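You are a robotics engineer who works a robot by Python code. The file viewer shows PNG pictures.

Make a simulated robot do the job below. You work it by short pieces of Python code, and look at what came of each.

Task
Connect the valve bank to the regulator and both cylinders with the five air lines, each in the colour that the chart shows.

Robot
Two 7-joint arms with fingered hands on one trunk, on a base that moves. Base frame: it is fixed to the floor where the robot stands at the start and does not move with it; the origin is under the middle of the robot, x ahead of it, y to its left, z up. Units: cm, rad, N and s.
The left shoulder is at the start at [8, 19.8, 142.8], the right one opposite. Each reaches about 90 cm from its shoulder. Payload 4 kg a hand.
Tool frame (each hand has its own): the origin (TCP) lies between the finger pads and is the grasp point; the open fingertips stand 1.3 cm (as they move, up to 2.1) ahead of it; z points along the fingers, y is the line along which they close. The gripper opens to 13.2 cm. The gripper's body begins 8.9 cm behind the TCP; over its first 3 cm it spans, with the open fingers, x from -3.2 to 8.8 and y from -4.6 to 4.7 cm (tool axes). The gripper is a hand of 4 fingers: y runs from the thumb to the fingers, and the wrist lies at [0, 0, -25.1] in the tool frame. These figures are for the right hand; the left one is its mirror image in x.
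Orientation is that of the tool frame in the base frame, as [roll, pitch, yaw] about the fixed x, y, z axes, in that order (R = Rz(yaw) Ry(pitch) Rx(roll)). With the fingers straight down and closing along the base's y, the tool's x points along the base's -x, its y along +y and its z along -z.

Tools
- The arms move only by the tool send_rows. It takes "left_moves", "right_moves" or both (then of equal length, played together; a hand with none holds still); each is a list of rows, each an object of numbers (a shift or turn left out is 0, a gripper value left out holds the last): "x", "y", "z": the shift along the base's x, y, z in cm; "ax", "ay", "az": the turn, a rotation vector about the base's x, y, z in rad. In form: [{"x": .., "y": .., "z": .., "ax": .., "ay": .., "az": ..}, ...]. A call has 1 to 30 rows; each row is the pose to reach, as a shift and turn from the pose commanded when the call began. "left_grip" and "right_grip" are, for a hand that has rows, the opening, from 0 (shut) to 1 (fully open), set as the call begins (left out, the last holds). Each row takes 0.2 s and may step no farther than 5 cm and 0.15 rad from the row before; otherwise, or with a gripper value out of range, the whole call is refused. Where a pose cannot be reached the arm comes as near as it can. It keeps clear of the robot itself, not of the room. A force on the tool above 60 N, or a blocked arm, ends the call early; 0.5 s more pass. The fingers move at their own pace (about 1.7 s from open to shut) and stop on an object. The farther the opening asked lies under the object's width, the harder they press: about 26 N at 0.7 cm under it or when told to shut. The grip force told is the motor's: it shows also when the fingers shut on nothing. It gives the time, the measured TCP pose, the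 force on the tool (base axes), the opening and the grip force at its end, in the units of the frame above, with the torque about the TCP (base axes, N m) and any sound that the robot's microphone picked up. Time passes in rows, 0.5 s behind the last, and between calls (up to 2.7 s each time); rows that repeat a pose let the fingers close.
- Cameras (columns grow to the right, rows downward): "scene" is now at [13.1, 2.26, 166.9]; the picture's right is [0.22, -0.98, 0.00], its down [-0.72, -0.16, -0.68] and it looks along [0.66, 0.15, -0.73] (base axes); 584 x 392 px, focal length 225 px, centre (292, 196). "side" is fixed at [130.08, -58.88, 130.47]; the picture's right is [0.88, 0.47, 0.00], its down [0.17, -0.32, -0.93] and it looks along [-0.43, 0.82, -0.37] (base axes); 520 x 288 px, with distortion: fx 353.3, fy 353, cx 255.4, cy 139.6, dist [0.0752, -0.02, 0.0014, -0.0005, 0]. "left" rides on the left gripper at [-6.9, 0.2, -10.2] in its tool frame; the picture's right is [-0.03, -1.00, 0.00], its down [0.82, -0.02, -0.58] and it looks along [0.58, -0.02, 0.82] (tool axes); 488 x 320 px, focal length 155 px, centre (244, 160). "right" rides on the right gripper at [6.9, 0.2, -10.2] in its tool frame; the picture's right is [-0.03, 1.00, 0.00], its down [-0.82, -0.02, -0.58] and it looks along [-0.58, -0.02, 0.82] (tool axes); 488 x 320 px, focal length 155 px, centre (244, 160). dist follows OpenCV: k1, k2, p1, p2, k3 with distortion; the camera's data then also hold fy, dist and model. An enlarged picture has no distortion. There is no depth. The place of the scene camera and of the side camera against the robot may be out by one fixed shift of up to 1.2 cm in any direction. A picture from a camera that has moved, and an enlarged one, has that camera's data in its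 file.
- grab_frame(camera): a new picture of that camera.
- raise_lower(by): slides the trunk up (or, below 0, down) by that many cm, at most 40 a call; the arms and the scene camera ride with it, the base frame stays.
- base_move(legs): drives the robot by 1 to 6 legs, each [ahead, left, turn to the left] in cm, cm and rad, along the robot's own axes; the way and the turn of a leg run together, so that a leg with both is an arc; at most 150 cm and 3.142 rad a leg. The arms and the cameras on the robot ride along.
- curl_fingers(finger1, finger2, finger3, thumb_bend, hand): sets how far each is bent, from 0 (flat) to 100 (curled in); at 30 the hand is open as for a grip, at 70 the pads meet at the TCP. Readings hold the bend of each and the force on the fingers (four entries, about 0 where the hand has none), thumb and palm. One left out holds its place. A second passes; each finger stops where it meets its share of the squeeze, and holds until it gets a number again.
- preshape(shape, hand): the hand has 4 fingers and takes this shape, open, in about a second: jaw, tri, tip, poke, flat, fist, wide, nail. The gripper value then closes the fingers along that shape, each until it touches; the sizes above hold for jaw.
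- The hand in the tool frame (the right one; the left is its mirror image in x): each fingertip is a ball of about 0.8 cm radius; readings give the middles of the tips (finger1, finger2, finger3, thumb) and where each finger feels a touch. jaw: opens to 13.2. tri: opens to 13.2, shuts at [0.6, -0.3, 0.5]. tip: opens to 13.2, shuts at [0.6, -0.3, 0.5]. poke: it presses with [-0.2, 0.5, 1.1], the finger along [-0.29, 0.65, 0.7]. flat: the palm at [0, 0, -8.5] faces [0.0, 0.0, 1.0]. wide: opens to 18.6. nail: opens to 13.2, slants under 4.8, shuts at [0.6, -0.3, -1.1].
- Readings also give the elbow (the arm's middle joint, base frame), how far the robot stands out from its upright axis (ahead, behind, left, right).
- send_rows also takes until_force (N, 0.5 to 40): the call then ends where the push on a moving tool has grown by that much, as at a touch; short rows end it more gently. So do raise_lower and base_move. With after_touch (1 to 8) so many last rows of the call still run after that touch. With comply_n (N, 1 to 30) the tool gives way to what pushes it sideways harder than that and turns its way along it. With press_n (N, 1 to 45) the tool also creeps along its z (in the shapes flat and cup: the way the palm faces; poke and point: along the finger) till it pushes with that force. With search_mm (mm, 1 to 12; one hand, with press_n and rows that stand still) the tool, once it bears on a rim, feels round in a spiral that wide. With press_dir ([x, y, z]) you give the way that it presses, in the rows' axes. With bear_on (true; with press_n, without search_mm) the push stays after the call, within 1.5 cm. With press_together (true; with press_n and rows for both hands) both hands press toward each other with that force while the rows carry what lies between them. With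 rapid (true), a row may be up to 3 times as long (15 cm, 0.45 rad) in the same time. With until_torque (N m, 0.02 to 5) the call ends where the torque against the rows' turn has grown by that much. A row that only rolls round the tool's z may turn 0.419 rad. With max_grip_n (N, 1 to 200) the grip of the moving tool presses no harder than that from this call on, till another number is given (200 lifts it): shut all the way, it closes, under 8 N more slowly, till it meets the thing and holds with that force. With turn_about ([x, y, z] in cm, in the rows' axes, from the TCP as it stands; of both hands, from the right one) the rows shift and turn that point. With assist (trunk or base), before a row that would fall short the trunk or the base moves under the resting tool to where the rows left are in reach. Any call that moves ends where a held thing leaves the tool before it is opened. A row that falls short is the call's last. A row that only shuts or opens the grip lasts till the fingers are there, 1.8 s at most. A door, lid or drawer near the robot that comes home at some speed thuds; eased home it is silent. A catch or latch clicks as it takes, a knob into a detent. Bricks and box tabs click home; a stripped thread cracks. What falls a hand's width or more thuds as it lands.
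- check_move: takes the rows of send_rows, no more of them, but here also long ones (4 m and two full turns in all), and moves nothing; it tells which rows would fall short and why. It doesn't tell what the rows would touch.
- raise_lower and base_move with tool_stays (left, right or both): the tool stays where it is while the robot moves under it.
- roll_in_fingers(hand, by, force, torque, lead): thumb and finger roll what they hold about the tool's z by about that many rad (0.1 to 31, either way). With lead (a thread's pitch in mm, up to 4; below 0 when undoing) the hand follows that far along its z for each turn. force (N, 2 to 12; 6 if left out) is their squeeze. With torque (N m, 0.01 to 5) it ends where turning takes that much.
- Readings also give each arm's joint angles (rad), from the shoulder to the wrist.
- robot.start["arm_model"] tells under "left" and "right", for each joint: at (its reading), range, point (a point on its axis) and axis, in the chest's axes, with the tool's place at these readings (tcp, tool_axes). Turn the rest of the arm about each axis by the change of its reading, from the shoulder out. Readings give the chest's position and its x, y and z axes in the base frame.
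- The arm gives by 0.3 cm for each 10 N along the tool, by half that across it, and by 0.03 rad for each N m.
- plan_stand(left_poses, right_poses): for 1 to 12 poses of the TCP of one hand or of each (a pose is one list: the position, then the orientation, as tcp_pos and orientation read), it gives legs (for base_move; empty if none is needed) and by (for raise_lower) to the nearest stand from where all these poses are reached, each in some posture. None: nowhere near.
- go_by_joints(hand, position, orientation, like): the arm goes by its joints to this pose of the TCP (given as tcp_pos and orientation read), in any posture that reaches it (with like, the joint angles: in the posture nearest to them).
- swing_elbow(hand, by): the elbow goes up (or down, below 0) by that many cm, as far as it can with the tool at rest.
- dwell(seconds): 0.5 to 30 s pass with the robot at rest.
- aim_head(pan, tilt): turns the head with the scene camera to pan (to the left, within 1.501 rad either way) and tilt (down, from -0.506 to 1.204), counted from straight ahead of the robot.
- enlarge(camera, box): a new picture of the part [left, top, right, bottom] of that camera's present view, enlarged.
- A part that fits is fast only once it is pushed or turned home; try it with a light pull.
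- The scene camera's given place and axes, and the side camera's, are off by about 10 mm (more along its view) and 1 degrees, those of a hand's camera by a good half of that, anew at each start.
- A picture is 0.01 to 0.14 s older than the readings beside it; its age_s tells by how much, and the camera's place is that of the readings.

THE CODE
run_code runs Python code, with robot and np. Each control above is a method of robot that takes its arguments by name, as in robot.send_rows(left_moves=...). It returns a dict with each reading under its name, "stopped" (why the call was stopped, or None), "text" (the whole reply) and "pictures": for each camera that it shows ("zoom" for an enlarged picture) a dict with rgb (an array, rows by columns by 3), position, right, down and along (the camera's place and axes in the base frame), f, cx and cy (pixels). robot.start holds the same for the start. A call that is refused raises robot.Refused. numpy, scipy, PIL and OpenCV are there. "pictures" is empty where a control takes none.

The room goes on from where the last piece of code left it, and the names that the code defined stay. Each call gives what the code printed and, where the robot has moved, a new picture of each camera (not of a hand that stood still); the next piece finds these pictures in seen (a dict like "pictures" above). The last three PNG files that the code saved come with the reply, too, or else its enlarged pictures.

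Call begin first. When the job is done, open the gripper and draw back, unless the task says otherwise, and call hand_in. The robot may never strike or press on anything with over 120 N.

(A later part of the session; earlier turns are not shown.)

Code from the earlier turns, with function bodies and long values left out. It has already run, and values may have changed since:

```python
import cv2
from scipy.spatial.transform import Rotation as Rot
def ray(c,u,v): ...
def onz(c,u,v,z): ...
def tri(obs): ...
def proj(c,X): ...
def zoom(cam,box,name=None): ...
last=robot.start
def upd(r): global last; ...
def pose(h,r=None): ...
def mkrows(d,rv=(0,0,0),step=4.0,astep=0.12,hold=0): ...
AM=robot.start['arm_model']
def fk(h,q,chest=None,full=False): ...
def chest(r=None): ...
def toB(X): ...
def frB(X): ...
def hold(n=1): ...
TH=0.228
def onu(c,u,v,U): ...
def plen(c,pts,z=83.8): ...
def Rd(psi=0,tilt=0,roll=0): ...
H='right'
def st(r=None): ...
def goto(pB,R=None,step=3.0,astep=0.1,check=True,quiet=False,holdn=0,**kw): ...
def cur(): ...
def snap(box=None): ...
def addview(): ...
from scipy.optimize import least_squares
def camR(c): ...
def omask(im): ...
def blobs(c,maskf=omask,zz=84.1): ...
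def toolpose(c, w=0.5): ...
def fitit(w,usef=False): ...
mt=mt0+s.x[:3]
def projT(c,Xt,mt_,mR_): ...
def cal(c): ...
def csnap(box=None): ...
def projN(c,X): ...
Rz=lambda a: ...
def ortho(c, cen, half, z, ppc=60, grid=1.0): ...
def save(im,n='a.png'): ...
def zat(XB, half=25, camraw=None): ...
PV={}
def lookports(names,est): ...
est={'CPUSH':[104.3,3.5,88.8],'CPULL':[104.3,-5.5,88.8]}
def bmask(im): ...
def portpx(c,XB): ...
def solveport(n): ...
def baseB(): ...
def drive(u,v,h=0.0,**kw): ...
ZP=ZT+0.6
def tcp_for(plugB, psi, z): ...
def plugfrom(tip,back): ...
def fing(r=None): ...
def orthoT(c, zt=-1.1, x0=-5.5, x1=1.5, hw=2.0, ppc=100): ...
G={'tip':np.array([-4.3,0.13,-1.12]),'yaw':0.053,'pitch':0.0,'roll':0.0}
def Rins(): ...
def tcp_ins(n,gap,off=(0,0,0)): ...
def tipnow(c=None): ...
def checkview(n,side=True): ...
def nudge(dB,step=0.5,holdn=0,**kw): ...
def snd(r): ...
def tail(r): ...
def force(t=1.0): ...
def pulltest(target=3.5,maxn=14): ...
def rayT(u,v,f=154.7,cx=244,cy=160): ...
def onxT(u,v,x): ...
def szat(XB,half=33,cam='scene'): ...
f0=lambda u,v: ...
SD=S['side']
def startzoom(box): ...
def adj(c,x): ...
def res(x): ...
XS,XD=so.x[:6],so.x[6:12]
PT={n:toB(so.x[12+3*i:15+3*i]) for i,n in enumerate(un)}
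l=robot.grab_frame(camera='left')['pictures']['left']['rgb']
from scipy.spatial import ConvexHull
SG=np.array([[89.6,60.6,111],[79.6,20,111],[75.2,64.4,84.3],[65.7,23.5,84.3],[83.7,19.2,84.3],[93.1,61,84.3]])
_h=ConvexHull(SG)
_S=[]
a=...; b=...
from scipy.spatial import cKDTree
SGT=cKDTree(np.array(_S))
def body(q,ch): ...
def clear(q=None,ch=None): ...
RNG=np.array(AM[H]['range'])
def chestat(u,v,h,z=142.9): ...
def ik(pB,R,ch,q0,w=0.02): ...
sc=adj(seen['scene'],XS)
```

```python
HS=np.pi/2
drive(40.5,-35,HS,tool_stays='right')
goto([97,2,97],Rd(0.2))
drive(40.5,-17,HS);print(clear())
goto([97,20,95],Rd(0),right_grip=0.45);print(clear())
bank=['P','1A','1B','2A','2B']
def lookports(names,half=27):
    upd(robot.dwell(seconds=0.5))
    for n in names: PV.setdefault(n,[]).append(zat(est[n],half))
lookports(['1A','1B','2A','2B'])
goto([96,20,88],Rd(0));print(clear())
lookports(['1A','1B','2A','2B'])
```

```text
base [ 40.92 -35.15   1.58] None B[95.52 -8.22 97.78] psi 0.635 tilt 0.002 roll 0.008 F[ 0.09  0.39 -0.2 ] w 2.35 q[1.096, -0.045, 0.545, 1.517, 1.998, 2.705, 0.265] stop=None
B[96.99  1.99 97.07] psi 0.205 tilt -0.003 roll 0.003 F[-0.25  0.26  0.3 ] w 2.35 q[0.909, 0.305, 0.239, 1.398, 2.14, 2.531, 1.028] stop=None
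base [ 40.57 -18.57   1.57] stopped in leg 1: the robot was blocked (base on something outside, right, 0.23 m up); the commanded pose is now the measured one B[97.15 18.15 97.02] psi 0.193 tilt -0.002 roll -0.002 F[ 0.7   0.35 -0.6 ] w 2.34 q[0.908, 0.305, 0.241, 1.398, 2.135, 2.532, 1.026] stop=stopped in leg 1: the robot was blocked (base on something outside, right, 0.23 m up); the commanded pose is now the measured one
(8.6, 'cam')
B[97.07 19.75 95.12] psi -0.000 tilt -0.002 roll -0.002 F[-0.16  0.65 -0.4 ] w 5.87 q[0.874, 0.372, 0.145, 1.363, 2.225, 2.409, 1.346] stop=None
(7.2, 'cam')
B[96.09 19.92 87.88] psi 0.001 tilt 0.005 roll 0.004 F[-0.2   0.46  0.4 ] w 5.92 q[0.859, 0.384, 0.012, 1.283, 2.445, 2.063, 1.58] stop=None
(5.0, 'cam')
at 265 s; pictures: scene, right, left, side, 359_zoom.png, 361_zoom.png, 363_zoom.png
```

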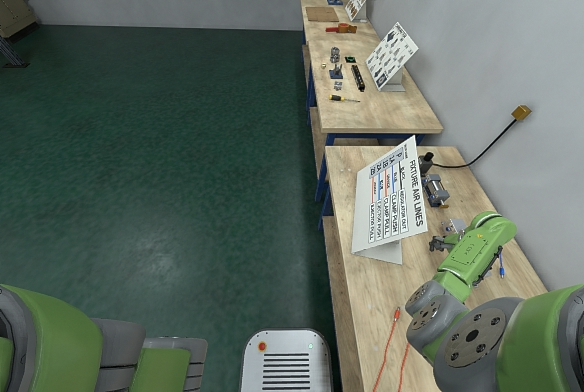

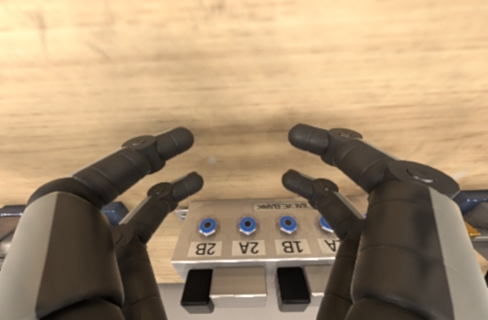

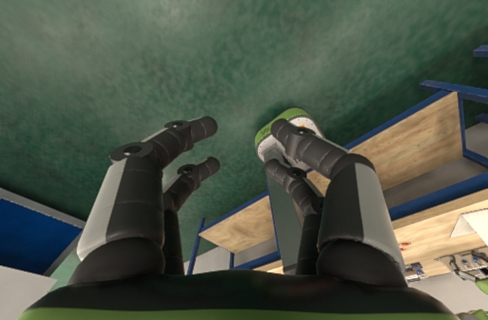

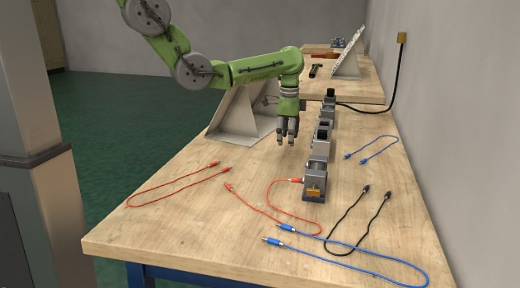

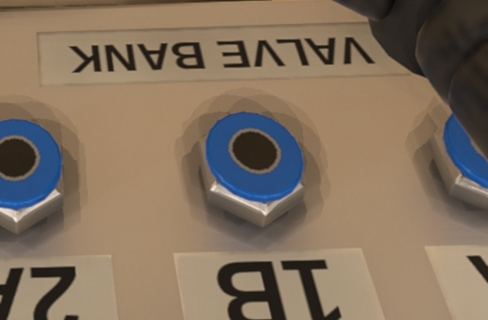

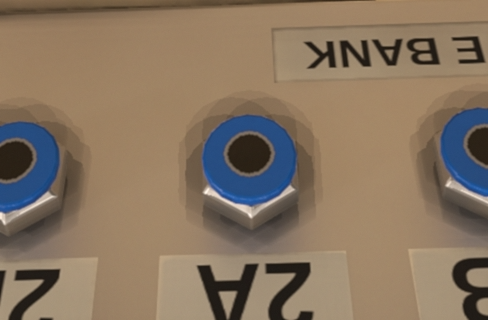

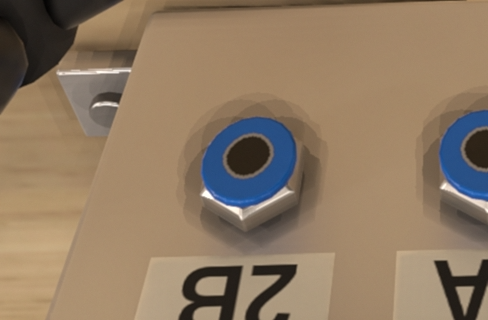

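```python
goto([96,20,94],Rd(0))
_drive=drive
def drive(u,v,h=None,**kw):
    assert u<=37.6
    return _drive(u,v,baseB()[2] if h is None else h,**kw)
r=drive(37.2,-18.5,tool_stays='right');print(r['text'][r['text'].find('trunk travel'):])
HS=1.2
r=drive(37.2,-18.5,HS,tool_stays='right');print(clear())
```

```text
B[96.   20.   93.85] psi 0.001 tilt -0.000 roll -0.001 F[-0.26 -0.25  0.4 ] w 5.92 q[0.855, 0.346, 0.136, 1.379, 2.253, 2.368, 1.393] stop=None
base [ 36.9  -18.66   1.57] None B[96.18 20.11 93.89] psi 0.001 tilt -0.002 roll -0.003 F[-0.29 -0.34  1.  ] w 5.92 q[0.901, 0.449, 0.098, 1.269, 2.307, 2.29, 1.4] stop=None
trunk travel left (down, up): [-83.8, 0.2]
robot x, y, heading: [40.16, -9.84, 1.796]
stands out: [46.4, 27.5, 71.9, 63.8]
chest position: [40.58, -9.49, 142.95]
chest axes: [[-0.22, 0.9755, -0.0006], [-0.9755, -0.22, 0.0009], [0.0007, 0.0008, 1.0]]
head pan, tilt: [0.002, 0.951]
stops so far: 3
base [ 37.48 -18.32   1.21] None B[95.76 20.38 93.97] psi 0.005 tilt 0.001 roll -0.006 F[ 0.11  0.9  -0.5 ] w 5.92 q[0.398, 0.602, 0.038, 1.094, 2.386, 2.159, 1.62] stop=None
(5.4, 'cam')
at 271 s; pictures: scene, right, left, side
```

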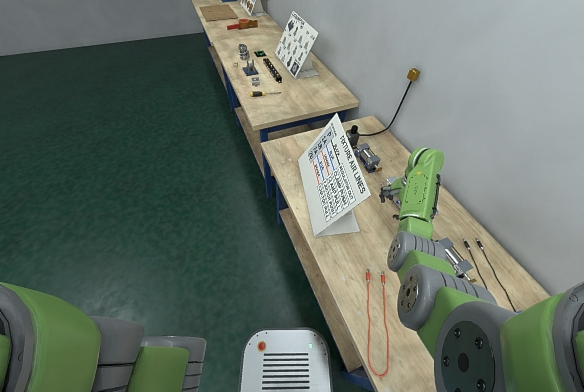

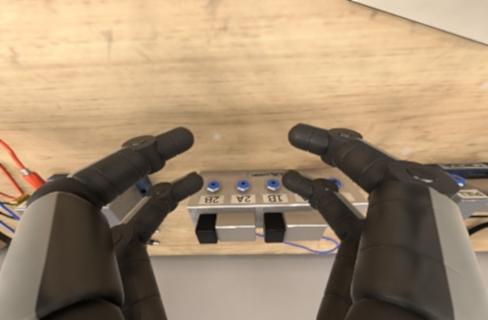

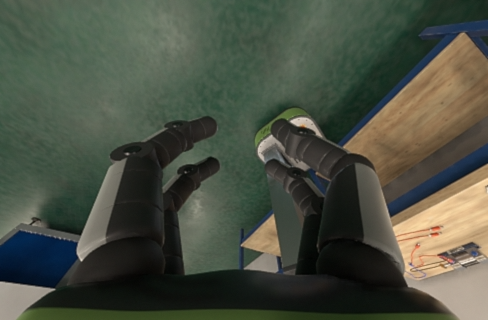

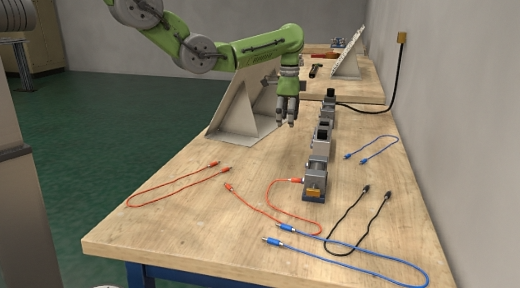

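```python
for n in bank: PV[n]=[]
for pB,names in [([99,22,96],['1B','2A','2B']),([99,17,88],['2A','2B']),([96,21,88],['1B','2A','2B']),([99,23,88],['1A','1B','2A']),([98,27,89],['P','1A','1B']),([98.5,28,95],['P','1A','1B'])]:
    goto(pB,Rd(0));print(clear());lookports(names)
for n in bank: solveport(n)
```

```text
B[98.94 22.08 95.88] psi 0.001 tilt 0.001 roll 0.001 F[-0.15  0.24  0.2 ] w 5.92 q[0.421, 0.757, -0.002, 0.939, 2.429, 2.089, 1.641] stop=None
(8.5, 'cam')
B[99.02 17.01 88.39] psi -0.004 tilt 0.000 roll -0.002 F[ 0.7   0.35 -0.5 ] w 5.92 q[0.487, 0.656, -0.059, 0.953, 2.538, 1.883, 1.689] stop=None
(8.5, 'cam')
B[95.93 21.05 88.06] psi 0.002 tilt -0.004 roll 0.004 F[ 0.44 -0.31 -0.2 ] w 5.92 q[0.4, 0.686, -0.072, 0.911, 2.566, 1.845, 1.787] stop=None
(4.6, 'cam')
B[98.8  23.02 88.21] psi 0.002 tilt -0.004 roll 0.003 F[-0.55 -0.59  0.5 ] w 5.92 q[0.412, 0.979, -0.185, 0.527, 2.683, 1.576, 1.892] stop=None
(7.0, 'cam')
right hand would fall short: row 1, 2 (row 1: the arm is stretched; short by 1.1 cm and 0.0 rad; the last pose is in reach with the trunk moved by -5.0 cm; with assist the robot looks for a place from which the rows are in reach)
right fingertips at the last pose, as now bent (base frame): [[87.0, 51.7, 88.9], [90.5, 52.4, 89.0], [92.2, 45.1, 89.0], [88.5, 44.4, 88.9]]
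Traceback (most recent call last):
  File "code48", line 3, in <module>
    goto(pB,Rd(0));print(clear());lookports(names)
    ~~~~^^^^^^^^^^
  File "code14", line 18, in goto
    print(t);raise Exception('not in reach')
             ^^^^^^^^^^^^^^^^^^^^^^^^^^^^^^^
Exception: not in reach
at 277 s; pictures: scene, right, side, 399_zoom.png, 401_zoom.png, 403_zoom.png
```

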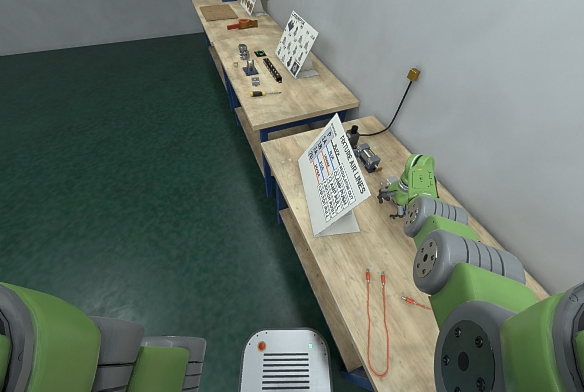

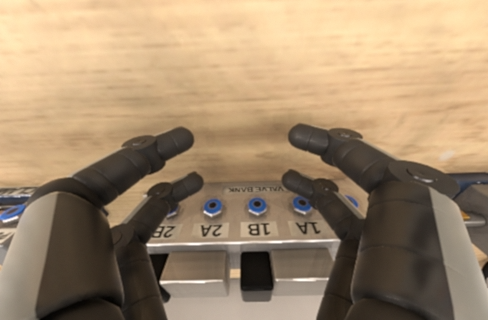

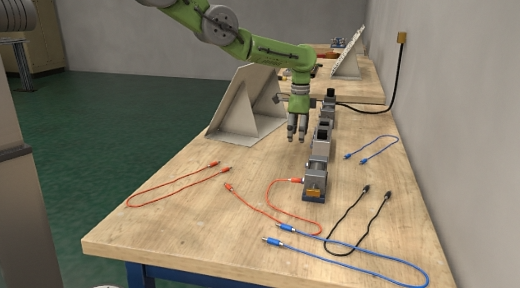

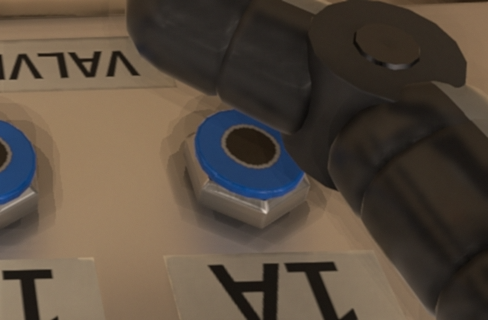

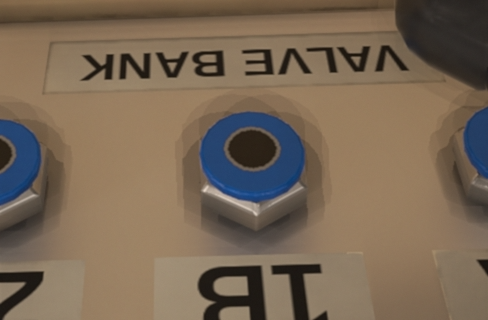

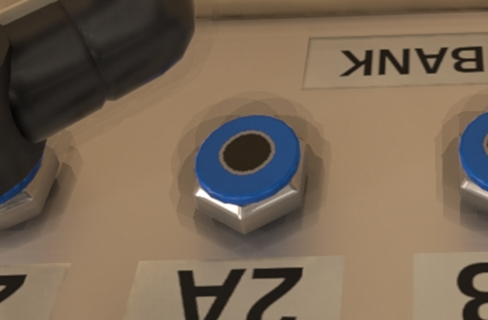

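```python
for n in ['1B','2A','2B']: solveport(n)
d=(est['1B']-est['2B'])/2;print(d)
est['1A']=est['1B']+[0,4,0];est['P']=est['1B']+[0,8,0]
goto([96,18,96],Rd(0),right_grip=0.18)
drive(36.5,-42,HS)
goto([91,-8,94],Rd(1.3))
pl,psi=plugfrom((83.78,-7.62),(87.2,-10.85));print(pl,psi)
goto(tcp_for(pl,psi,88.5),Rd(psi))
upd(robot.dwell(seconds=0.5))
c=zat([pl[0],pl[1],ZP],45)
save(ortho(c,pl,3.5,ZP,80))
```

```text
1B [104.12  24.27  87.65] 3 [0.02 0.04 0.06]
2A [104.12  20.24  87.73] 4 [0.01 0.03 0.06 0.04]
2B [104.25  16.18  87.67] 3 [0.01 0.03 0.04]
[-0.06  4.05 -0.01]
B[96.05 18.04 95.94] psi -0.004 tilt 0.008 roll -0.001 F[0.94 0.5  1.  ] w 2.27 q[0.435, 0.513, 0.12, 1.192, 2.297, 2.295, 1.506] stop=None
base [ 36.02 -42.51   1.2 ] None B[94.82 -6.63 95.9 ] psi -0.011 tilt 0.006 roll -0.002 F[-0.15  0.24 -0.8 ] w 2.21 q[0.435, 0.515, 0.12, 1.189, 2.297, 2.297, 1.506] stop=None
B[91.03 -7.99 93.99] psi 1.304 tilt -0.000 roll -0.003 F[0.1  1.31 0.2 ] w 2.21 q[0.401, 0.314, 0.276, 1.239, 2.292, 2.311, 0.215] stop=None
[85.67 -9.41] 2.3847581480311053
B[ 86.99 -10.54  88.63] psi 2.385 tilt 0.005 roll 0.003 F[0.82 0.01 0.3 ] w 2.21 q[0.382, 0.124, 0.323, 1.279, 2.407, 2.142, -0.74] stop=None
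at 287 s; pictures: scene, right, left, side, a.png
```

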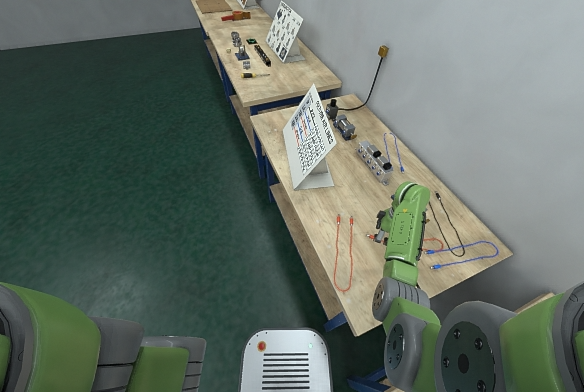

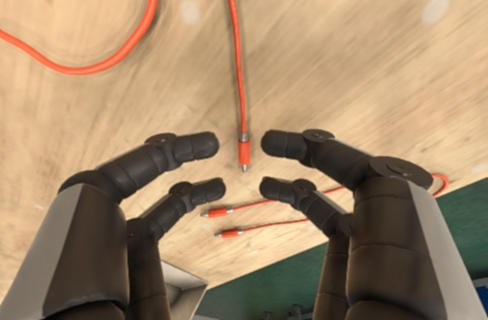

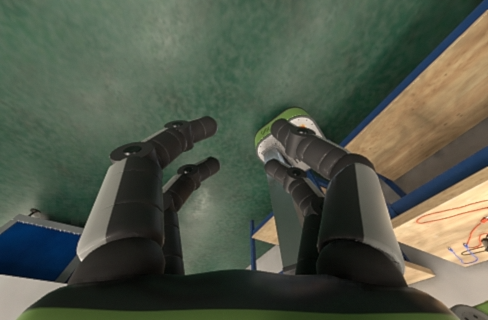

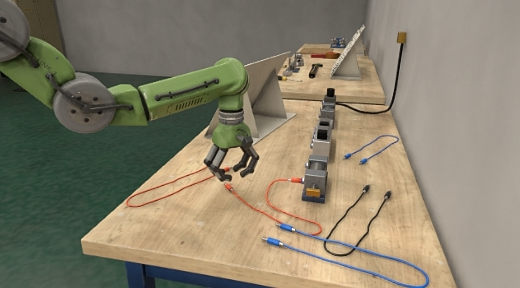

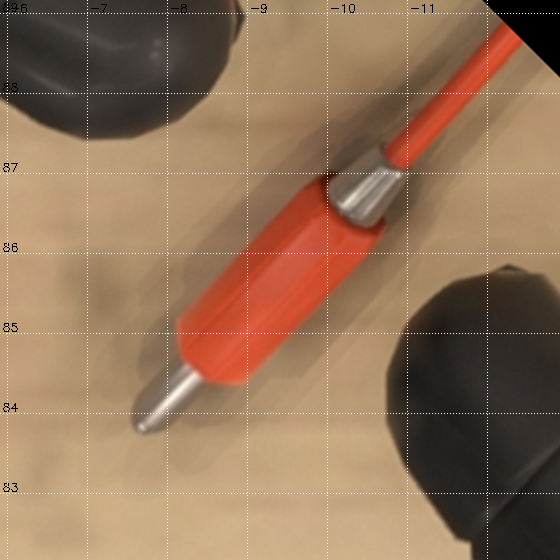

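```python
def pick(pl,psi,lift=4,R=None):
    R=R or Rd(psi)
    goto(tcp_for(pl,psi,85.2),R,step=1.5,quiet=True)
    r=goto(tcp_for(pl,psi,83.3),R,step=0.2,until_force=2)
    r=upd(robot.send_rows(right_moves=hold(8),right_grip=0.0,max_grip_n=5,press_n=3));print(fing(),r.get('right_touch'))
    c0=csnap([204,150,284,220])
    r=upd(robot.send_rows(right_moves=mkrows([0,0,lift],step=0.8,hold=2)));print(st())
    r=upd(robot.send_rows(right_moves=hold(4),right_grip=0.0,max_grip_n=10));print(fing(),r.get('right_touch'))
    c1=csnap([204,150,284,220])
    save(np.hstack([orthoT(c0,-1.0),orthoT(c1,-1.0)]))
    return c0,c1
pl,psi=plugfrom((83.8,-7.62),(87.17,-10.83))
cg0,cg1=pick(pl,psi)
```

```text
B[ 87.01 -10.6   83.79] psi 2.384 tilt -0.003 roll 0.002 F[ 0.13 -0.75  1.3 ] w 2.21 q[0.379, 0.178, 0.213, 1.189, 2.519, 1.922, -0.614] stop=stopped in row 10 (right hand): the force on the tool changed by as much as was asked; the commanded pose now lies on the row's line, as far along as the tool got
tips[[1.82, 0.57, -0.93], [-1.81, 1.18, -1.1], [-1.79, -1.12, -1.1], [1.92, -0.91, -1.01]] ff[1.8, 4.1, 4.3, 0.1, 1.2, 0.0] gf 5.1 w 0.26 [[1.76, 0.56, -0.29], [-1.89, 0.62, -1.17], [-1.75, -0.6, -1.08], [1.7, -0.74, -0.34]]
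B[ 86.82 -10.58  87.66] psi 2.384 tilt -0.003 roll -0.001 F[-0.27  0.17 -0.2 ] w 0.24 q[0.375, 0.127, 0.305, 1.267, 2.424, 2.096, -0.705] stop=None
tips[[1.82, 0.57, -0.93], [-1.84, 1.19, -1.19], [-1.86, -1.1, -1.17], [1.91, -0.83, -1.01]] ff[0.1, 8.0, 8.3, 0.0, 0.1, 0.0] gf 9.9 w 0.2 [None, [-1.81, 0.59, -1.21], [-1.83, -0.57, -1.18], None]
at 297 s; pictures: scene, right, side, a.png
```

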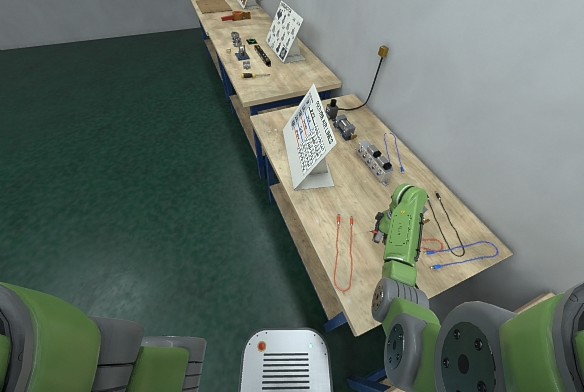

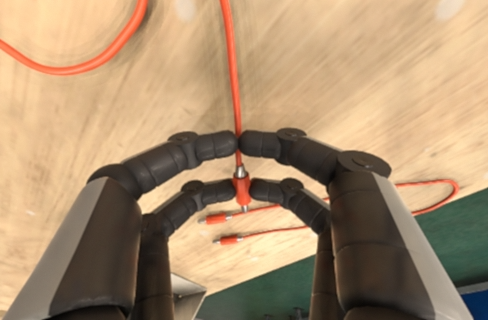

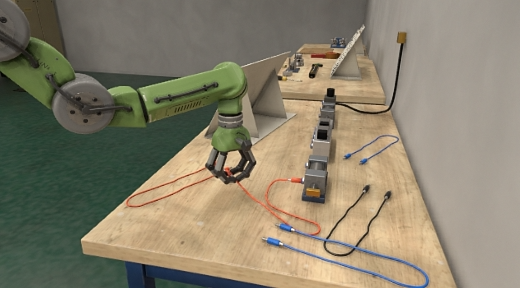

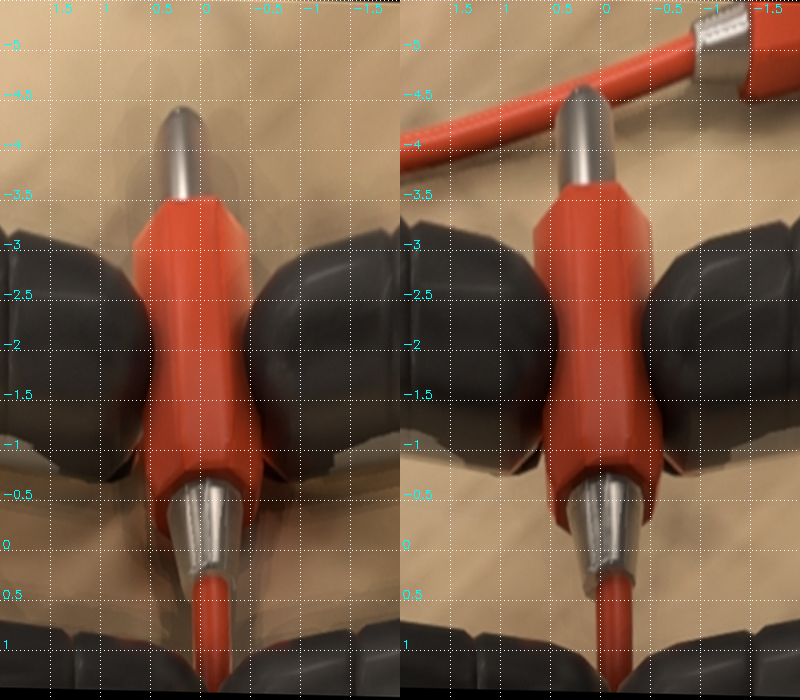

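```python
goto([86,-6,92],Rd(2.0))
goto([87,2,92],Rd(1.4))
drive(36.5,-22,HS,tool_stays='right');print(clear())
goto([92,12,92],Rd(0.9));print(clear())
drive(36.5,-8,HS,tool_stays='right');print(clear())
goto([97,22,90],Rd(0));print(clear())
upd(robot.dwell(seconds=0.5));print(fing(),last.get('right_touch'))
c1=csnap([204,150,284,220]);save(np.hstack([orthoT(cg0,-1.0),orthoT(c1,-1.0)]))
```

```text
B[86.1  -5.95 91.85] psi 1.995 tilt 0.002 roll -0.002 F[0.09 0.39 0.  ] w 0.19 q[0.298, 0.22, 0.326, 1.243, 2.344, 2.236, -0.323] stop=None
B[87.18  2.09 92.11] psi 1.400 tilt -0.004 roll -0.006 F[-0.09 -0.39  0.7 ] w 0.19 q[0.218, 0.562, 0.129, 0.974, 2.45, 2.046, 0.463] stop=None
base [ 36.88 -21.58   1.2 ] None B[87.4   2.07 92.19] psi 1.401 tilt -0.002 roll -0.005 F[ 0.45 -0.72  0.2 ] w 0.19 q[0.517, -0.098, 0.436, 1.538, 2.238, 2.388, -0.054] stop=None
(13.4, 'palm')
B[92.09 11.84 91.72] psi 0.895 tilt -0.001 roll -0.005 F[-0.61 -1.3  -0.7 ] w 0.19 q[0.419, 0.307, 0.229, 1.237, 2.354, 2.215, 0.667] stop=None
(6.0, 'f1')
base [36.46 -8.09  1.21] None B[92.   11.83 91.71] psi 0.902 tilt 0.003 roll -0.001 F[ 0.15 -0.24  0.4 ] w 0.19 q[0.675, -0.012, 0.375, 1.497, 2.26, 2.36, 0.312] stop=None
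(5.8, 'f1')
B[97.07 22.06 90.05] psi -0.001 tilt -0.002 roll -0.002 F[-0.74 -0.55 -0.5 ] w 0.18 q[0.548, 0.421, 0.115, 1.164, 2.426, 2.101, 1.504] stop=None
(4.3, 'fore')
tips[[1.82, 0.57, -0.93], [-1.84, 1.19, -1.19], [-1.86, -1.1, -1.17], [1.91, -0.83, -1.01]] ff[0.0, 7.8, 8.3, 0.0, 0.0, 0.0] gf 9.4 w 0.18 [None, [-1.91, 0.58, -1.23], [-1.8, -0.52, -1.17], None]
at 314 s; pictures: scene, right, left, side, a.png
```

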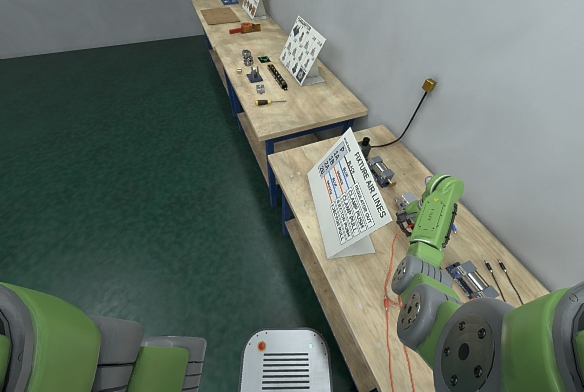

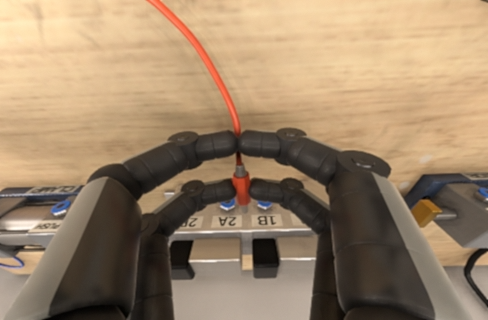

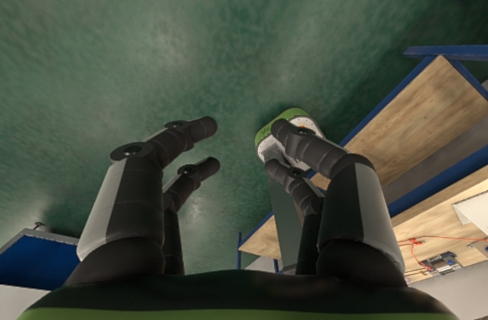

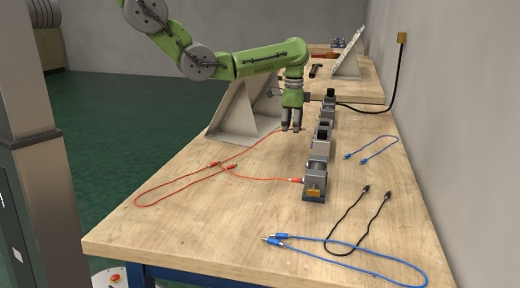

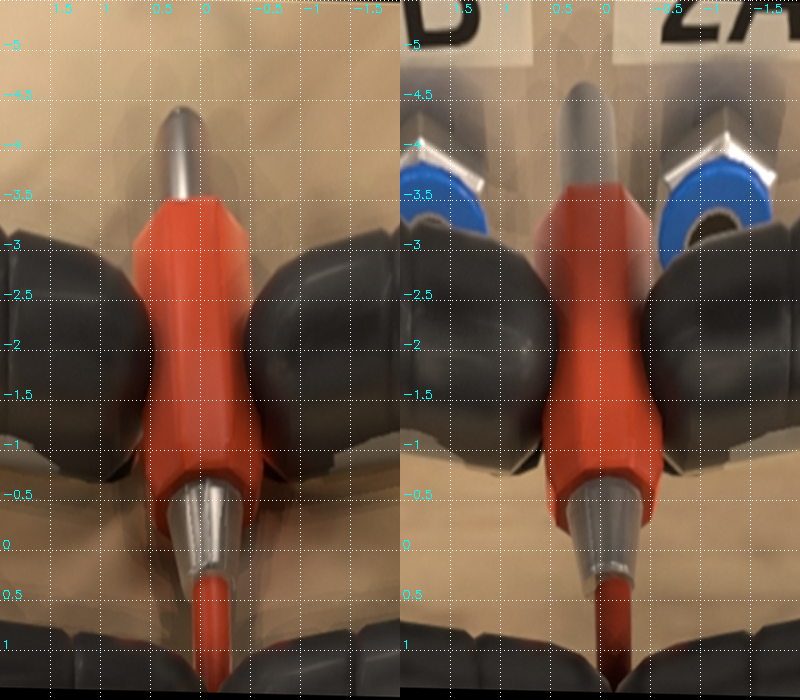

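```python
def setG(ref_tip,tip,back,ref_back=0.25,roll=0.0):
    # apparent places in the zt=-1 rectified picture
    xt=ref_tip+0.18;dz=(tip[0]-ref_tip)/1.38;dzb=(back[0]-ref_back)/0.76
    zt=-1.0+dz;yt=mt[1]+(tip[1]-mt[1])*(zt-mt[2])/(-1-mt[2])
    G.update(tip=np.array([xt,yt,zt]),yaw=(tip[1]-back[1])/(back[0]-tip[0]),pitch=float(np.clip((dzb-dz)/4.5,-0.2,0.2)),roll=roll);print(G)
setG(-4.43,(-4.68,0.13),(0.27,-0.13))
def plan(n,bases,gaps=(3,0.5,-1.2),z=None,q0=None):
    for b in bases:
        ch=chestat(b[0],b[1],b[2],z or last['chest position'][2]);q=q0 or last[H+'_joint angles'];o=[]
        for g in gaps:
            q,e=ik(tcp_ins(n,g),Rins(),ch,q);o.append((round(e,2),clear(q,ch)))
        print(b,o,np.round(q,2))
plan('1B',[(36.5,v_,HS) for v_ in (-8,-10,-12,-14)])
r=upd(robot.swing_elbow(hand=H,by=6));print(st(),clear(),r['right_elbow'])
plan('1B',[(36.5,v_,HS) for v_ in (-8,-10,-12,-14)])
```

```text
{'tip': array([-4.25,  0.13, -1.18]), 'yaw': 0.05252525252525254, 'pitch': 0.04610560216967541, 'roll': 0.0}
(36.5, -8, 1.2) [(0.0, (3.2, 'elbow')), (0.0, (3.8, 'elbow')), (0.0, (4.8, 'elbow'))] [ 0.57  0.78 -0.06  0.67  2.64  1.72  1.72]
(36.5, -10, 1.2) [(0.0, (3.8, 'fore')), (0.0, (4.8, 'elbow')), (0.0, (6.2, 'elbow'))] [ 0.54  0.91 -0.12  0.51  2.7   1.6   1.79]
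(36.5, -12, 1.2) [(0.0, (4.6, 'fore')), (0.0, (6.1, 'elbow')), (0.43, (8.0, 'elbow'))] [ 0.51  1.07 -0.21  0.33  2.76  1.43  1.88]
(36.5, -14, 1.2) [(0.01, (4.8, 'cam')), (0.43, (7.0, 'cam')), (1.19, (8.2, 'cam'))] [ 0.49  1.07 -0.21  0.33  2.77  1.4   1.92]
B[97.02 22.02 90.08] psi 0.004 tilt -0.004 roll 0.001 F[-0.15  0.24  0.  ] w 0.18 q[0.548, 0.178, 0.799, 0.545, 2.562, 1.843, 1.637] stop=None (5.3, 'fore') [70.03, 20.14, 120.41]
(36.5, -8, 1.2) [(0.0, (4.1, 'fore')), (0.0, (5.1, 'elbow')), (0.0, (6.2, 'elbow'))] [0.57 0.71 0.29 0.25 2.72 1.54 1.79]
(36.5, -10, 1.2) [(0.0, (4.8, 'fore')), (0.0, (6.0, 'elbow')), (0.01, (7.4, 'elbow'))] [0.54 0.91 0.03 0.25 2.75 1.46 1.84]
(36.5, -12, 1.2) [(0.01, (4.8, 'cam')), (0.01, (7.1, 'elbow')), (0.56, (8.1, 'elbow'))] [ 0.51  1.06 -0.21  0.33  2.77  1.42  1.89]
(36.5, -14, 1.2) [(0.01, (4.8, 'cam')), (0.56, (6.9, 'cam')), (1.32, (8.1, 'cam'))] [ 0.49  1.07 -0.21  0.33  2.78  1.39  1.92]
at 316 s; pictures: scene, side
```

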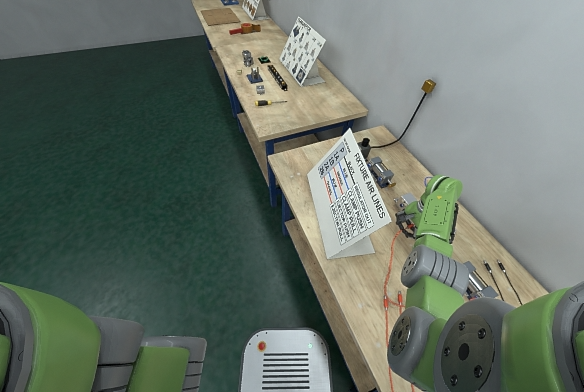

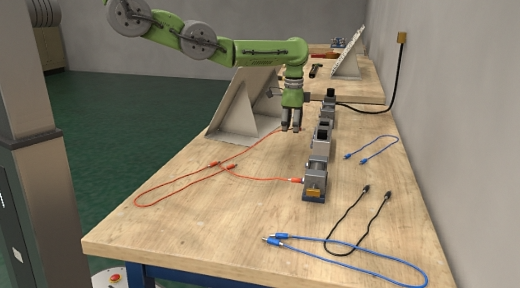

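```python
def portrect(c,n,half=1.3,ppc=100):
    k=int(2*half*ppc);i,j=np.mgrid[0:k,0:k]
    V=est[n][1]+half-(j+0.5)/ppc;Z=est[n][2]+half-(i+0.5)/ppc
    X=np.stack([np.full_like(V,est[n][0]),V,Z],-1)@Rz(TH).T
    x,y=projN(c,X)
    return cv2.remap(c['rgb'],(x-0.5).astype(np.float32),(y-0.5).astype(np.float32),cv2.INTER_LINEAR)
def findport(c,n,half=1.3,ppc=100):
    im=portrect(c,n,half,ppc);f=im.astype(np.float32)
    b=np.clip(((f[...,2]-f[...,0])/(f.sum(-1)+30)-0.08)/0.12,0,1).astype(np.float32)
    y,x=np.mgrid[-60:61,-60:61];r_=np.hypot(x,y);vis=~((y>0)&(abs(x)<30))
    a=((r_>39)&(r_<58)&vis).astype(np.float32);h_=((r_<35)&(r_>15)&vis).astype(np.float32)
    T=a/a.sum()-h_/h_.sum();m=cv2.filter2D(b,-1,T,borderType=cv2.BORDER_CONSTANT)
    m=cv2.GaussianBlur(m,(0,0),2);iy,ix=np.unravel_index(m.argmax(),m.shape)
    P=np.array([est[n][0],est[n][1]+half-(ix+0.5)/ppc,est[n][2]+half-(iy+0.5)/ppc])
    im=im.copy();cv2.circle(im,(int(ix),int(iy)),37,(0,255,0),1)
    return P,float(m.max()),im
def look(n,side=False):
    upd(robot.dwell(seconds=0.5))
    c=csnap([204,175,284,240]);P,q,imr=findport(c,n);t=tipnow(c)
    e=t-P;print(f'port seen {P} q {q:.2f} tip {t} gap {-e[0]:.2f} err v {e[1]:.2f} z {e[2]:.2f}',clear())
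    im=c['rgb'].copy()
    u,v=projN(c,frB(P));cv2.drawMarker(im,(int(u),int(v)),(0,255,0),0,14,1)
    u,v=projN(c,frB([P[0],t[1],t[2]]));cv2.drawMarker(im,(int(u),int(v)),(255,0,255),1,14,1)
    u,v=projN(c,frB(t));cv2.drawMarker(im,(int(u),int(v)),(255,255,0),0,8,1)
    ims=[cv2.resize(im[::-1,::-1],None,fx=1.5,fy=1.5),cv2.resize(imr,(480,480))]
    if side:
        u,v=projN(adj(SD,XD),frB(est[n]));zz=zoom('side',[u-30,v-16,u+18,v+14])['rgb']
        ims.append(cv2.resize(zz,(int(zz.shape[1]*480/zz.shape[0]),480)))
    save(np.hstack(ims));return e
goto(tcp_ins('1B',2.5),Rins(),step=1.0)
goto(tcp_ins('1B',0.7),Rins(),step=0.4)
e=look('1B',True)
```

```text
B[97.27 24.43 86.61] psi -0.048 tilt -0.044 roll -0.004 F[-0.01  0.41  1.  ] w 0.18 q[0.529, 0.414, 0.534, 0.435, 2.655, 1.698, 1.768] stop=None
B[99.21 24.16 86.73] psi -0.047 tilt -0.046 roll -0.002 F[ 0.15 -0.24  0.2 ] w 0.18 q[0.553, 0.52, 0.44, 0.386, 2.674, 1.653, 1.761] stop=None
port seen [104.12  24.2   87.81] q 0.78 tip [103.53  24.13  87.72] gap 0.60 err v -0.07 z -0.08 (5.0, 'elbow')
at 320 s; pictures: scene, right, side
```

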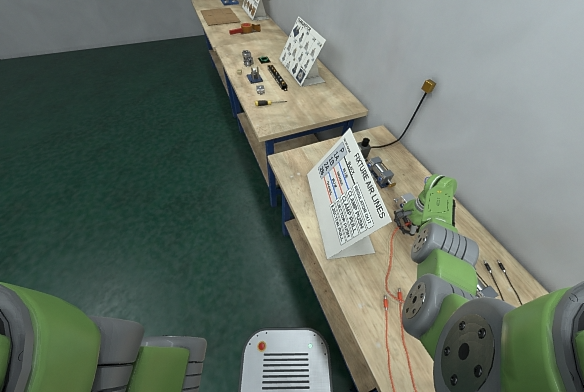

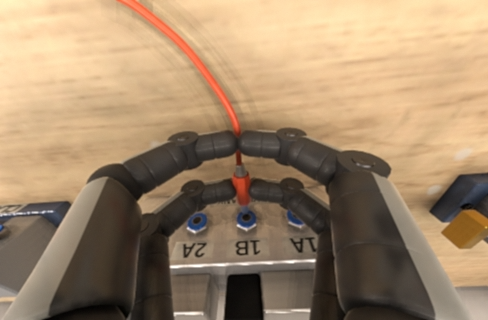

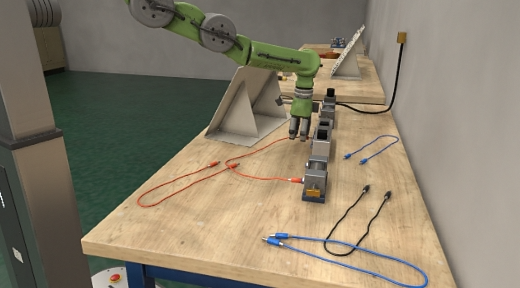

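View /workdir/runs/start0/a.png

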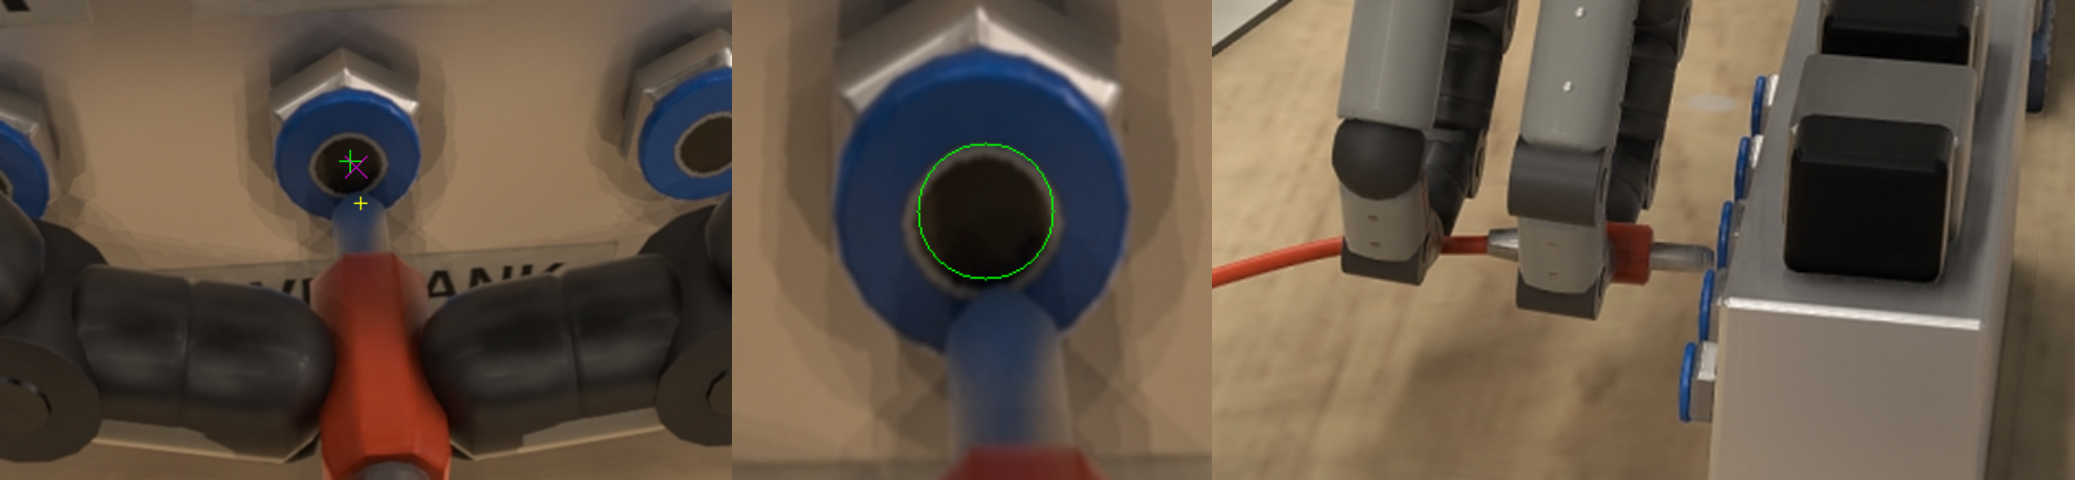

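```python
def sideview(n,extra=(),half=13,k=1.8,name='b.png'):
    u,v=projN(adj(SD,XD),frB(est[n]));z=adj(zoom('side',[u-half*1.8-5,v-half,u+half*1.8-5,v+half]),XD)
    im=cv2.resize(z['rgb'],None,fx=k,fy=k,interpolation=cv2.INTER_CUBIC)
    for P,col in [(est[n],(0,255,0))]+list(extra):
        a,b=projN(z,frB(P));cv2.drawMarker(im,(int(a*k),int(b*k)),col,0,12,1)
    p0=np.array(projN(z,frB(est[n])))*k
    J=np.column_stack([np.array(projN(z,frB(np.array(est[n])+d)))*k-p0 for d in np.eye(3)])
    print('port px',p0,'px per cm u,v,z',J.T.round(1).tolist());save(im,name);return z,J
zz,J=sideview('1B',[(tipnow(),(255,255,0)),(est['2B'],(0,255,0)),(est['2A'],(0,255,0))],half=16)
```

```text
port px [550.54 259.39] px per cm u,v,z [[49.4, 4.4], [5.0, -17.2], [2.9, -45.7]]
at 320 s; pictures: b.png
```

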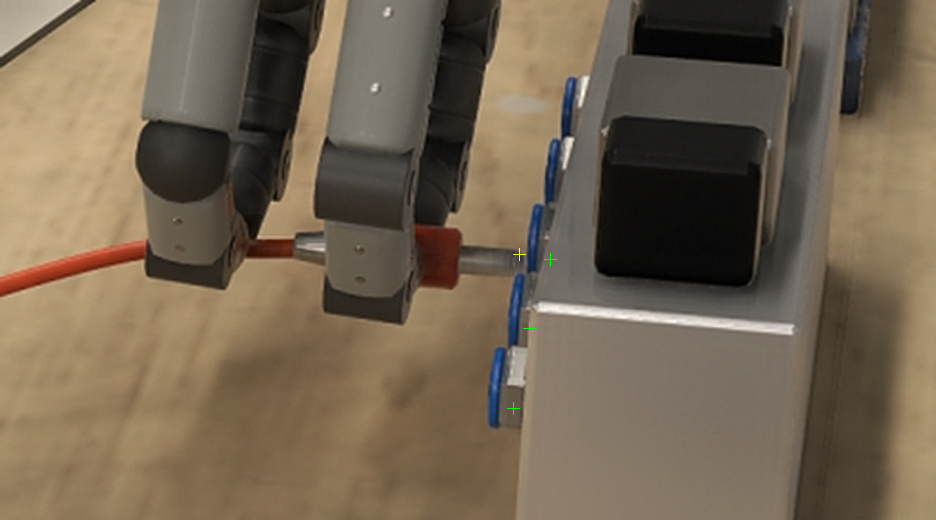

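```python
for n in bank: est[n]=est[n]+np.array([-0.35,0,0]);est[n][2]=87.97
G['tip'][0]=-4.33;G['tip'][2]=-1.08
def findport(c,n,half=1.3,ppc=100):
    im=portrect(c,n,half,ppc);f=im.astype(np.float32)
    b=np.clip(((f[...,2]-f[...,0])/(f.sum(-1)+30)-0.05)/0.12,0,1).astype(np.float32)
    y,x=np.mgrid[-64:65,-64:65];r_=np.hypot(x,y);vis=~((y>0)&(abs(x)<30))
    a=((r_>42)&(r_<54)&vis).astype(np.float32);h_=((r_<41)&(r_>29)&vis).astype(np.float32)
    T=a/a.sum()-h_/h_.sum();m=cv2.filter2D(b,-1,T,borderType=cv2.BORDER_CONSTANT)
    m=cv2.GaussianBlur(m,(0,0),2);iy,ix=np.unravel_index(m.argmax(),m.shape)
    P=np.array([est[n][0],est[n][1]+half-(ix+0.5)/ppc,est[n][2]+half-(iy+0.5)/ppc])
    im=im.copy();cv2.circle(im,(int(ix),int(iy)),42,(0,255,0),1)
    return P,float(m.max()),im
nudge([-0.8,0.07,0.43],step=0.5)
nudge([0.5,0,0],step=0.25)
e=look('1B');zz,J=sideview('1B',[(tipnow(),(255,255,0))],half=16)
```

```text
B[98.44 24.47 87.02] psi -0.047 tilt -0.044 roll -0.003 F[-0.91 -0.4   1.3 ] w 0.18 q[0.541, 0.461, 0.503, 0.415, 2.656, 1.693, 1.758] stop=None
B[98.94 24.48 86.99] psi -0.047 tilt -0.044 roll -0.003 F[-0.17  0.14  0.  ] w 0.18 q[0.548, 0.499, 0.466, 0.398, 2.663, 1.676, 1.758] stop=None
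port seen [103.77  24.3   87.94] q 0.85 tip [103.38  24.32  87.87] gap 0.40 err v 0.02 z -0.06 (4.8, 'elbow')
port px [550.44 259.77] px per cm u,v,z [[49.5, 4.4], [5.2, -17.1], [2.9, -45.9]]
at 322 s; pictures: scene, right, side, a.png, b.png
```

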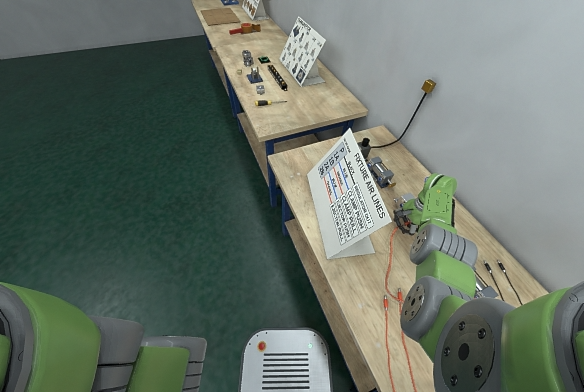

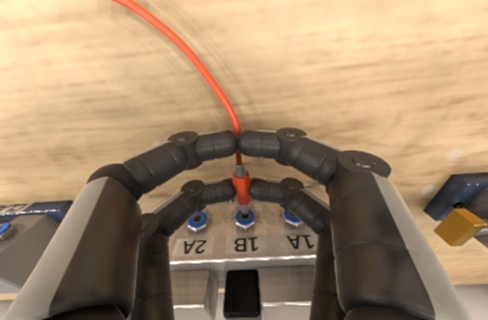

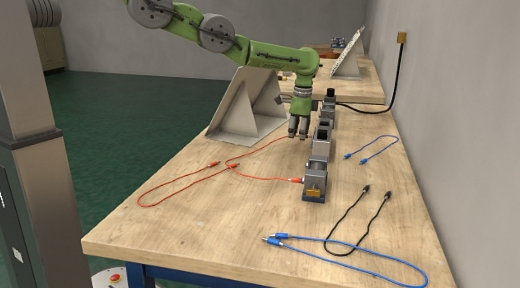

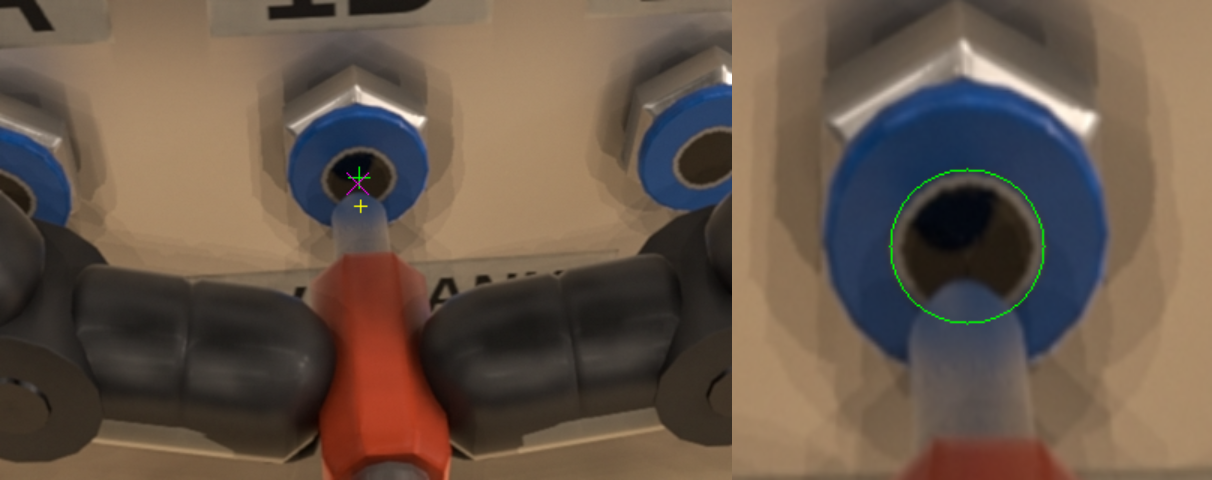

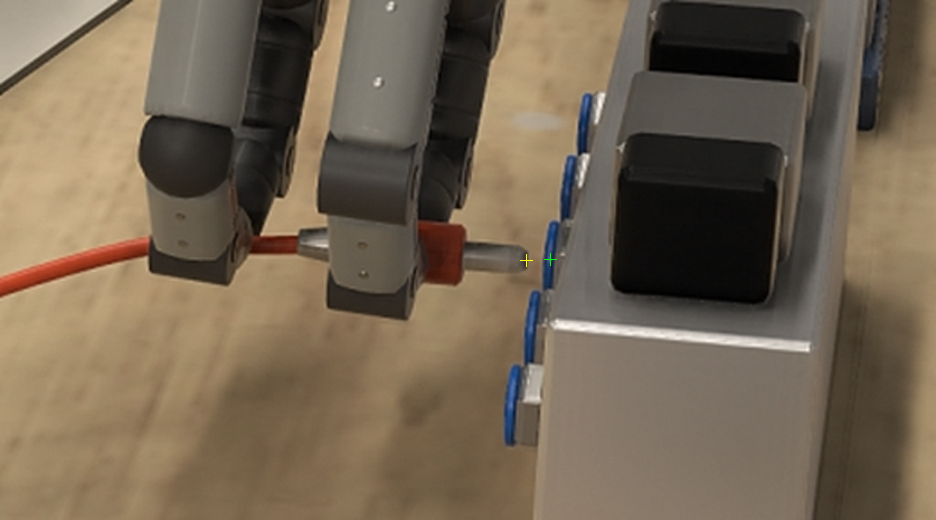

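```python
nudge([0.15,-0.01,0.08],step=0.1)
r=nudge([1.4,0.0,0],step=0.1,until_force=4);print(snd(r))
e=look('1B');print(toB(last['right_mean force']));zz,J=sideview('1B',[(tipnow(),(255,255,0))],half=16)
```

```text
B[99.08 24.36 87.01] psi -0.047 tilt -0.044 roll -0.003 F[ 0.53  0.08 -0.7 ] w 0.18 q[0.55, 0.51, 0.459, 0.394, 2.665, 1.672, 1.759] stop=None
B[99.75 24.28 87.01] psi -0.047 tilt -0.044 roll -0.003 F[-2.3  -0.18  0.1 ] w 0.17 q[0.559, 0.553, 0.417, 0.377, 2.672, 1.651, 1.758] stop=stopped in row 11 (right hand): the force on the tool changed by as much as was asked; the commanded pose now lies on the row's line, as far along as the tool got
['right_touch: [-, [-1.96, 0.66, -1.19], [-1.81, -0.61, -1.24], -]']
port seen [103.77  24.22  87.85] q 0.66 tip [104.11  24.19  87.91] gap -0.34 err v -0.03 z 0.06 (5.3, 'elbow')
[-2.17  0.53 -0.22]
port px [550.44 259.77] px per cm u,v,z [[49.5, 4.4], [5.2, -17.1], [2.9, -45.9]]
at 326 s; pictures: scene, right, side, a.png, b.png
```

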